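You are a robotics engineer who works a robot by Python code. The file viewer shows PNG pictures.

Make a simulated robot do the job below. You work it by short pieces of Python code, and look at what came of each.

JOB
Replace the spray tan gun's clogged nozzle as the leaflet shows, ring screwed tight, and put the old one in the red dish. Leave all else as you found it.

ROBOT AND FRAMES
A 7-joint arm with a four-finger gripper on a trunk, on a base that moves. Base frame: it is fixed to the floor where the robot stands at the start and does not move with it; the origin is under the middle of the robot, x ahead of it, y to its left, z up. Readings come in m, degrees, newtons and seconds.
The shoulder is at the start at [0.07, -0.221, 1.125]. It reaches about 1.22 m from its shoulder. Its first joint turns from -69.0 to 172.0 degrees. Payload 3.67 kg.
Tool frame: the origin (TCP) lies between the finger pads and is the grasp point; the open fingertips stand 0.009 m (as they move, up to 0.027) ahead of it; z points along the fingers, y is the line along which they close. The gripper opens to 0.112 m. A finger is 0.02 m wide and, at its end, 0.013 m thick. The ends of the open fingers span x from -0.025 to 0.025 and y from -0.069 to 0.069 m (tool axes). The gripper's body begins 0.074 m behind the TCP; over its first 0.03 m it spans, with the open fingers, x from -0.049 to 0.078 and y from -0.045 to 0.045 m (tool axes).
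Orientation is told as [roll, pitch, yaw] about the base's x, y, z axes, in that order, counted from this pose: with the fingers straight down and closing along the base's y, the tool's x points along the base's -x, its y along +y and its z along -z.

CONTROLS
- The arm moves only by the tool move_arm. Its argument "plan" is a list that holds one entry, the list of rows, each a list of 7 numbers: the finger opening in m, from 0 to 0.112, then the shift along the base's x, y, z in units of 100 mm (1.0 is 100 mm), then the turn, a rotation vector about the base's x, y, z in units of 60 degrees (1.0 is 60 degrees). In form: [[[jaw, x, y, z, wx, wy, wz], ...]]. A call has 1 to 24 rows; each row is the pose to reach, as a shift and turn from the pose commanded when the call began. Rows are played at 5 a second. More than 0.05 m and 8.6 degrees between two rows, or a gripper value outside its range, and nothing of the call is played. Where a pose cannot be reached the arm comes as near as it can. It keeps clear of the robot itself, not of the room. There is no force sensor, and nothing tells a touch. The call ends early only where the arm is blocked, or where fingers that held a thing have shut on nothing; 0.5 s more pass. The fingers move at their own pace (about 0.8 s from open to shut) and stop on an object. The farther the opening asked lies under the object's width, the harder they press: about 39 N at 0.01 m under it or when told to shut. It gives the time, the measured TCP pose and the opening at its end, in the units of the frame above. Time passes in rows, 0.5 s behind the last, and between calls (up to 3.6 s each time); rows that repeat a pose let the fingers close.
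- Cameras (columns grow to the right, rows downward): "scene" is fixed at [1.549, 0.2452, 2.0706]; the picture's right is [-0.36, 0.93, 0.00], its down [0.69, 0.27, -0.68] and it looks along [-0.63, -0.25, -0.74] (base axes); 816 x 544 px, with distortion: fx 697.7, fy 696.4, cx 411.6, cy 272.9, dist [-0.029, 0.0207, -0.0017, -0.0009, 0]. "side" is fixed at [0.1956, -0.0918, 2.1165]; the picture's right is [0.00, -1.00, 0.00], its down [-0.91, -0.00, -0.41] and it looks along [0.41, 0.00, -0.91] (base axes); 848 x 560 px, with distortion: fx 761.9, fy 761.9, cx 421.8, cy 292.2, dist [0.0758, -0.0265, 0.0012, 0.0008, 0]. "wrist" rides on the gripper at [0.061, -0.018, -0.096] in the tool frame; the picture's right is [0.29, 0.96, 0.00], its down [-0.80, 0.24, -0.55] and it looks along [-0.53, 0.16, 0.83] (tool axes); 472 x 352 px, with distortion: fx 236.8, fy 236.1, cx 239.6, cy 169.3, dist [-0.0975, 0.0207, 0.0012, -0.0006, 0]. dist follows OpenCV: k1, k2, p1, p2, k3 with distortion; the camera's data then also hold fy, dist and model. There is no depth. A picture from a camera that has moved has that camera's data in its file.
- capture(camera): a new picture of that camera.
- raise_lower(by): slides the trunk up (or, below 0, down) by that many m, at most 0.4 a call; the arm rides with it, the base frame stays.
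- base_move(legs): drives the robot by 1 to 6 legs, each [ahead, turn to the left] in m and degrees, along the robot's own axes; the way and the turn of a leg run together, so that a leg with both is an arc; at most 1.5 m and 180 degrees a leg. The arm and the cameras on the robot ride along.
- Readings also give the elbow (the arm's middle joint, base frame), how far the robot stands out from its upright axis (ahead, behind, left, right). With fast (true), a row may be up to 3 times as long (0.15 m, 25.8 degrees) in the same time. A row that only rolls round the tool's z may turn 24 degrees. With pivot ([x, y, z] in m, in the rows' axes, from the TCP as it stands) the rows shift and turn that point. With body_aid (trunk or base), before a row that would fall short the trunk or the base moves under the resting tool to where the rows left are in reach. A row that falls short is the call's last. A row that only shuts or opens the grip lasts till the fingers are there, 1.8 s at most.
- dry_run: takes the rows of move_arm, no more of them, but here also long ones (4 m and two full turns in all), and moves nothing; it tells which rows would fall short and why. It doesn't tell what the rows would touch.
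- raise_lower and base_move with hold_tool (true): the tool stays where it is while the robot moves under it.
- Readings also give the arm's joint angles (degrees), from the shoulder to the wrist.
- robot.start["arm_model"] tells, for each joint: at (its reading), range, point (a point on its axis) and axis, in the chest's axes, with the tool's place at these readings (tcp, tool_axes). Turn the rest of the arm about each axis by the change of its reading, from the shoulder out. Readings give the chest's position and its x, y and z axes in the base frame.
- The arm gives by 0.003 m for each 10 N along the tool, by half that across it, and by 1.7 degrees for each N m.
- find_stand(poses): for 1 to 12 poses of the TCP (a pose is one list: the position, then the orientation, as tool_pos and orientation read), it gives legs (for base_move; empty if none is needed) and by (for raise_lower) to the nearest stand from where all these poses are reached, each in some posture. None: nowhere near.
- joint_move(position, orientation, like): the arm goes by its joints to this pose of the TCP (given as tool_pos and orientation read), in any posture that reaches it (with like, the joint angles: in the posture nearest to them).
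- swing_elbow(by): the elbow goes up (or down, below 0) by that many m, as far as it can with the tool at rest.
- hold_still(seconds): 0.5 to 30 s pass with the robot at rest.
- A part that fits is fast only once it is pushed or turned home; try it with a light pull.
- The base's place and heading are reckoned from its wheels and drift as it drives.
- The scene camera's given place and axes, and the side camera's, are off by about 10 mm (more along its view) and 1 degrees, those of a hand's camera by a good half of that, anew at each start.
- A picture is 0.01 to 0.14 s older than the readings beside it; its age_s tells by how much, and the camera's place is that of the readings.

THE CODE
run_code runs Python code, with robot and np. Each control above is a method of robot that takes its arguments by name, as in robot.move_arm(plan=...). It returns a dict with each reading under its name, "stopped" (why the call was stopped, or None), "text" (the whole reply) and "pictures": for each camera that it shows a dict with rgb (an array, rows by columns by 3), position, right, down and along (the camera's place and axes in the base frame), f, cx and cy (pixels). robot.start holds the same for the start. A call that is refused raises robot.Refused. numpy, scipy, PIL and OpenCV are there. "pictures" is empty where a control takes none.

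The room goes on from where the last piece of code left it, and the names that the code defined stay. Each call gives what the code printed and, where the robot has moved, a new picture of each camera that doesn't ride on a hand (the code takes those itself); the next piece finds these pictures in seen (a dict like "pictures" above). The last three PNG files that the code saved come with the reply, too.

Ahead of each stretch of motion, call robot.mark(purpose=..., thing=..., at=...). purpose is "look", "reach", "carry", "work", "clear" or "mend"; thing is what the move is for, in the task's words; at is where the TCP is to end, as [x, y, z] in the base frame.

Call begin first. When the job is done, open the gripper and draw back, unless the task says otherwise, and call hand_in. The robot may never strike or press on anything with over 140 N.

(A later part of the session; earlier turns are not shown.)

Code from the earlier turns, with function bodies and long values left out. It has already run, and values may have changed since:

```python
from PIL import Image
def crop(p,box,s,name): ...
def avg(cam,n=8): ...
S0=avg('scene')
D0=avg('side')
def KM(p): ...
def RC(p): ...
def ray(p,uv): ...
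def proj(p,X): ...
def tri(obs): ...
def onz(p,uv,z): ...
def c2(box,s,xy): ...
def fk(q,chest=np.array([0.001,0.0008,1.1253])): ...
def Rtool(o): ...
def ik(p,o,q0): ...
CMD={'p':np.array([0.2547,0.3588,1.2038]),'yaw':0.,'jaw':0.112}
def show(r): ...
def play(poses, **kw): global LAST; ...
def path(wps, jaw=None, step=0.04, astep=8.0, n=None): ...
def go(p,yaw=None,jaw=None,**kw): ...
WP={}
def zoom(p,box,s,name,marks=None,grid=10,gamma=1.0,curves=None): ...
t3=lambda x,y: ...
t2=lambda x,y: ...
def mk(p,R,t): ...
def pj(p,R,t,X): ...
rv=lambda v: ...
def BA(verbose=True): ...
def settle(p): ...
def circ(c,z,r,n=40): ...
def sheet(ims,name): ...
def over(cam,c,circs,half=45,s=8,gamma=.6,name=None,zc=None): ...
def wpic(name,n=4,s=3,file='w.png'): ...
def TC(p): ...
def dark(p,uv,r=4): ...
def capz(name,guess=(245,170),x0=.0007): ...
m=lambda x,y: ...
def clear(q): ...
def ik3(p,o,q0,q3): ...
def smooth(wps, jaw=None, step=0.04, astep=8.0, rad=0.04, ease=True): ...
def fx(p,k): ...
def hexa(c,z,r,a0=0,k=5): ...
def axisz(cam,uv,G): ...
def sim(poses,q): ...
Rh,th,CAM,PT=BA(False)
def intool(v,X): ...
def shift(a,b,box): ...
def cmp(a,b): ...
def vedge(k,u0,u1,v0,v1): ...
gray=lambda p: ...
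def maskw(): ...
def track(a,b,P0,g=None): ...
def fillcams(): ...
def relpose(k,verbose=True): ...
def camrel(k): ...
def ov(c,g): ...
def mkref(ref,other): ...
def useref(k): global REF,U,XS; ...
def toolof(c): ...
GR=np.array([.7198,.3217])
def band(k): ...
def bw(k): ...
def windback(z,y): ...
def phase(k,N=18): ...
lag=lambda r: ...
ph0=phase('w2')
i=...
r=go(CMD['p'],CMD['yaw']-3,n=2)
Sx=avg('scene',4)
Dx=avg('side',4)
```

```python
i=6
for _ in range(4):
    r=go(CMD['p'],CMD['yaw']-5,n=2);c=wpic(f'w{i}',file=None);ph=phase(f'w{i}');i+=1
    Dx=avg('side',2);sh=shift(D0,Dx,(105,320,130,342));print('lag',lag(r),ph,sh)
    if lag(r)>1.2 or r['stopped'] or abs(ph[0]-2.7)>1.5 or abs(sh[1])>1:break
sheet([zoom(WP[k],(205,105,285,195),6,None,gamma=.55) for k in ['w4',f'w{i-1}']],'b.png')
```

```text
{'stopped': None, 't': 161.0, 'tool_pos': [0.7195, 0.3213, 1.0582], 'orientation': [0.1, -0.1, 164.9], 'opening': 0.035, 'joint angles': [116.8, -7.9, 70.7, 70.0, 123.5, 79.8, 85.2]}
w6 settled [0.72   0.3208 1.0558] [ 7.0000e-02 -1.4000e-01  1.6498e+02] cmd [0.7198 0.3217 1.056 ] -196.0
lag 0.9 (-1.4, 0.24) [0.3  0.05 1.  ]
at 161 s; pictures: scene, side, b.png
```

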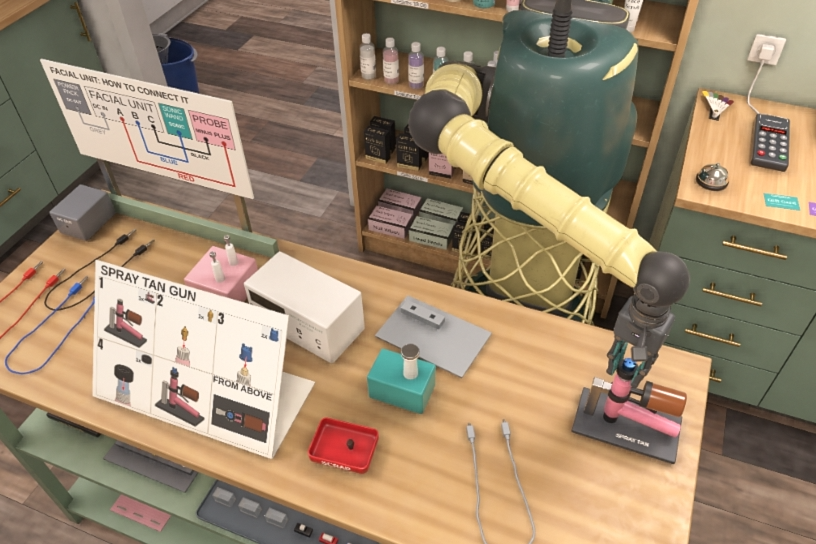

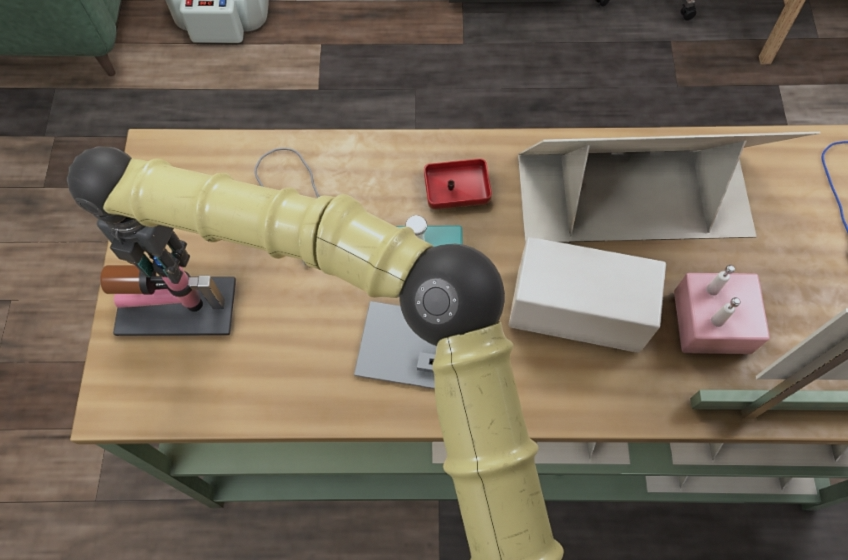

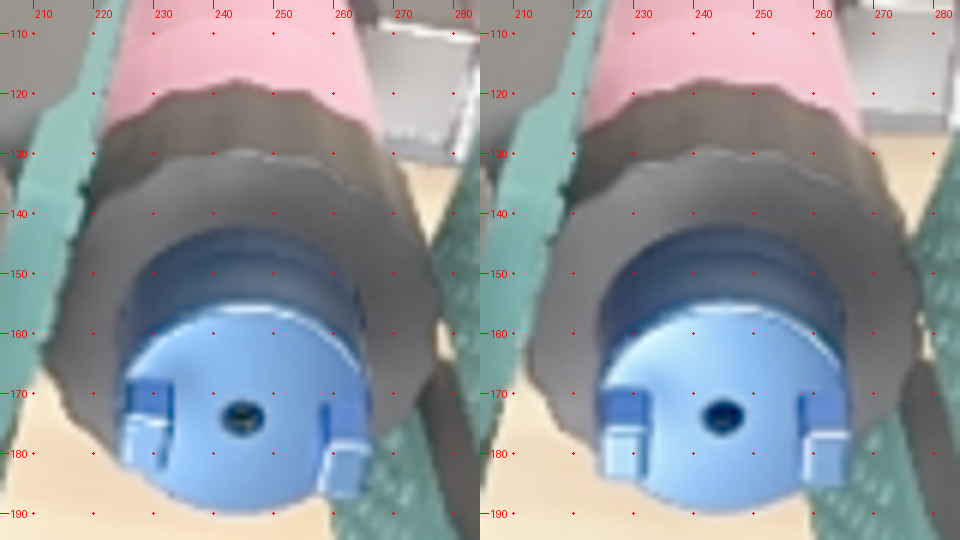

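```python
robot.mark(purpose='clear',thing='ring and spray tan gun',at=[.58,.33,1.19])
r=play([(.06,CMD['p'],CMD['yaw'])]);c=wpic('x1',file=None)
r=play(smooth([([*GR,1.135],CMD['yaw']),([.58,.33,1.19],CMD['yaw'])],jaw=.08,rad=.03))
c=wpic('x2',file=None)
SE=avg('scene',8);DE=avg('side',8)
sheet([zoom(S0,(600,345,660,405),12,None,grid=0),zoom(SE,(600,345,660,405),12,None,grid=0)],'a.png')
print('ring rim',shift(S0,SE,(616,373,636,384)),'cap',shift(S0,SE,(624,358,636,368)),'collar',shift(S0,SE,(606,390,632,406)))
cx=CAM['x1'];G=PT['cap']
line=np.linspace([G[0],G[1]-.02,1.0605],[G[0],G[1]+.02,1.0605],30)
sheet([zoom(cx,(205,105,285,200),8,None,gamma=.7,curves=[proj(cx,line)]),zoom(SE,(300,395,395,490),8,None,grid=0)],'b.png')
d=np.abs(SE['rgb'].astype(int)-S0['rgb']).max(2);Image.fromarray(np.clip(d*4,0,255).astype(np.uint8)).resize((1224,816)).save('c.png')
```

```text
{'stopped': None, 't': 162.6, 'tool_pos': [0.72, 0.3233, 1.0568], 'orientation': [0.1, -0.2, 164.0], 'opening': 0.0603, 'joint angles': [116.9, -8.1, 70.6, 69.8, 123.7, 79.8, 86.1]}
x1 settled [0.7197 0.3214 1.0574] [  0.2   -0.22 163.96] cmd [0.7198 0.3217 1.056 ] -196.0
{'stopped': None, 't': 164.7, 'tool_pos': [0.5795, 0.3306, 1.1891], 'orientation': [0.0, -0.1, 164.1], 'opening': 0.0803, 'joint angles': [129.5, -5.3, 78.2, 82.0, 131.6, 82.8, 96.3]}
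x2 settled [0.5787 0.3302 1.19  ] [-3.0000e-02 -7.0000e-02  1.6397e+02] cmd [0.58 0.33 1.19] -196.0
ring rim [-0.48 -0.22  1.  ] cap [-0.58 -0.33  0.94] collar [-0.3  -0.13  1.  ]
at 165 s; pictures: scene, side, a.png, b.png, c.png
```

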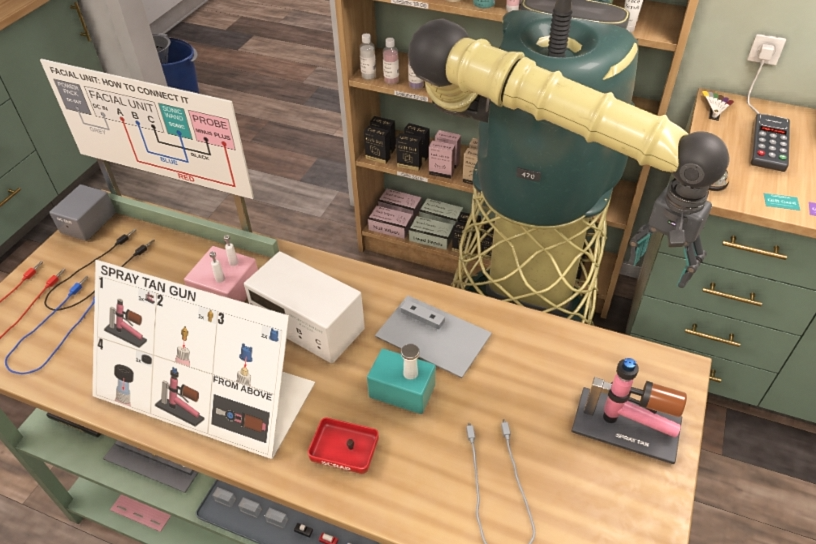

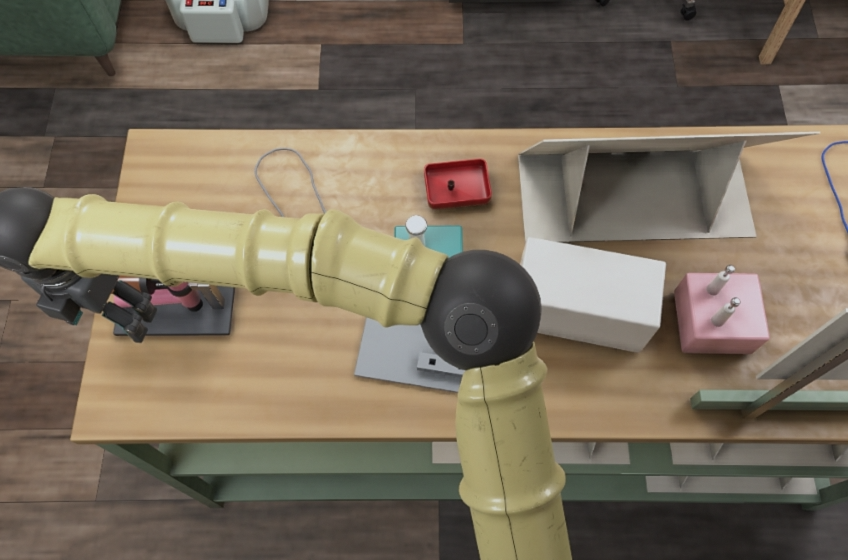

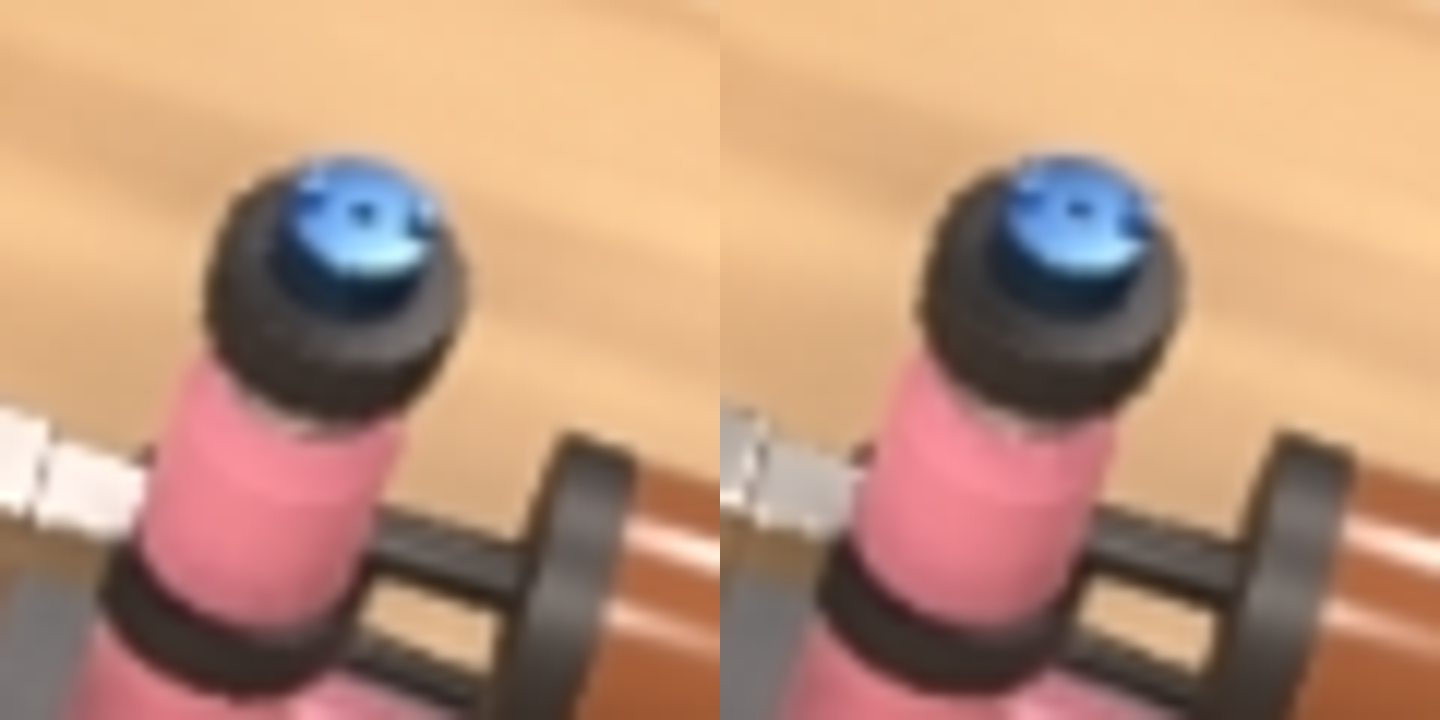

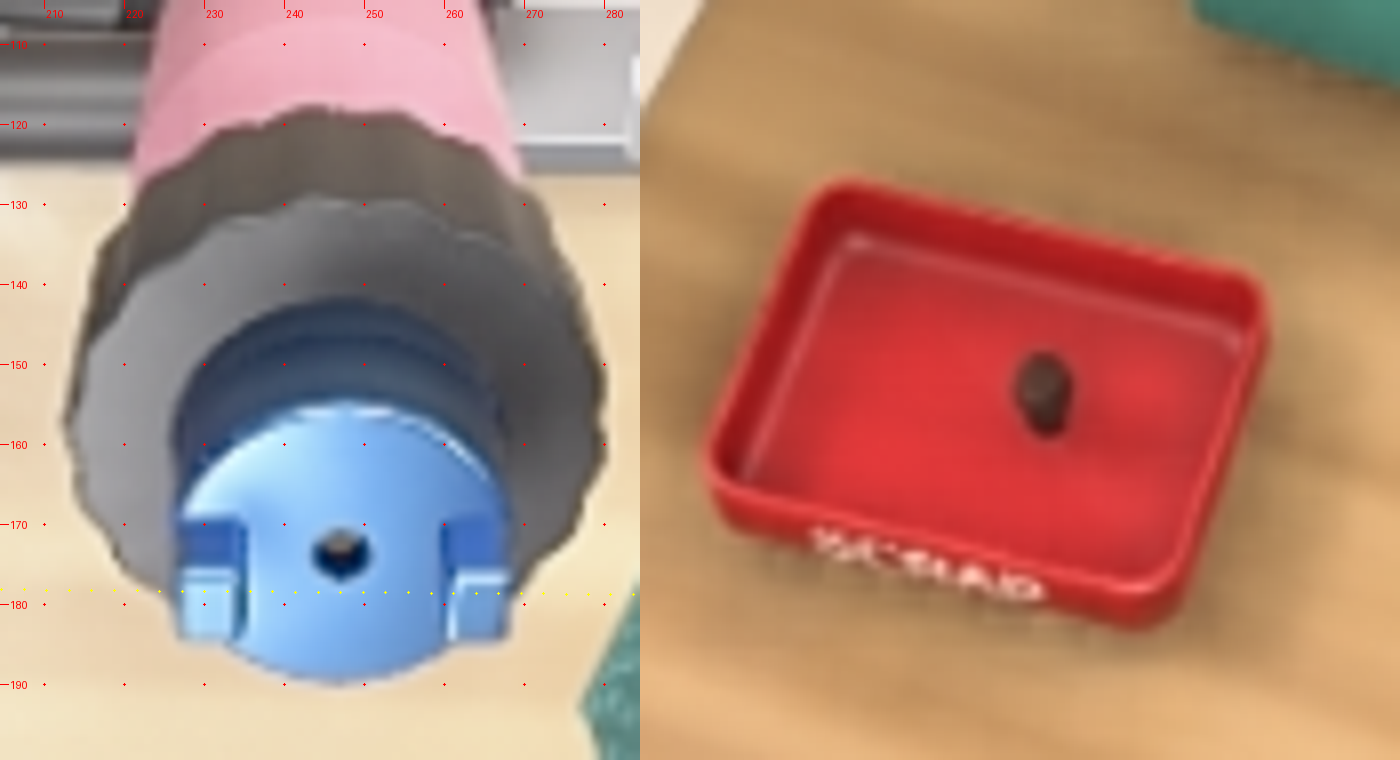

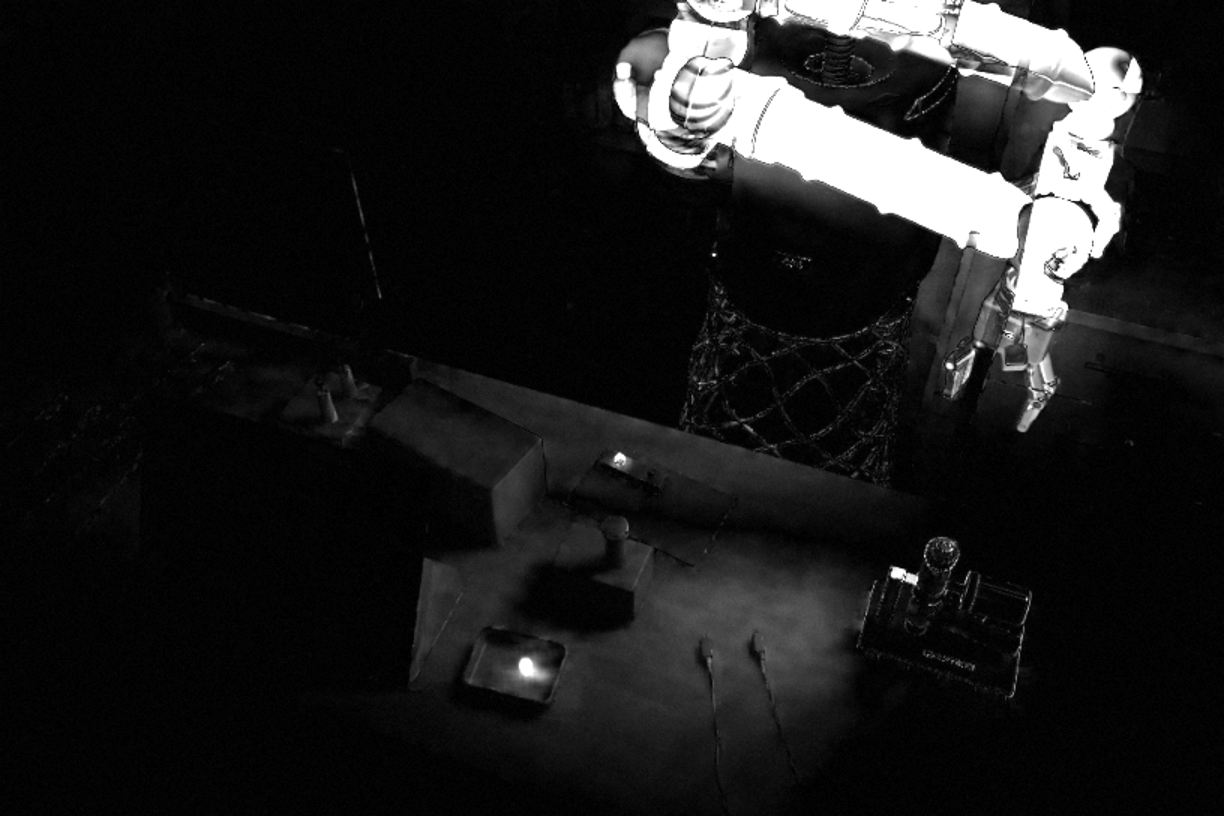

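Request:
hand_in()

```text
Handed in.
```

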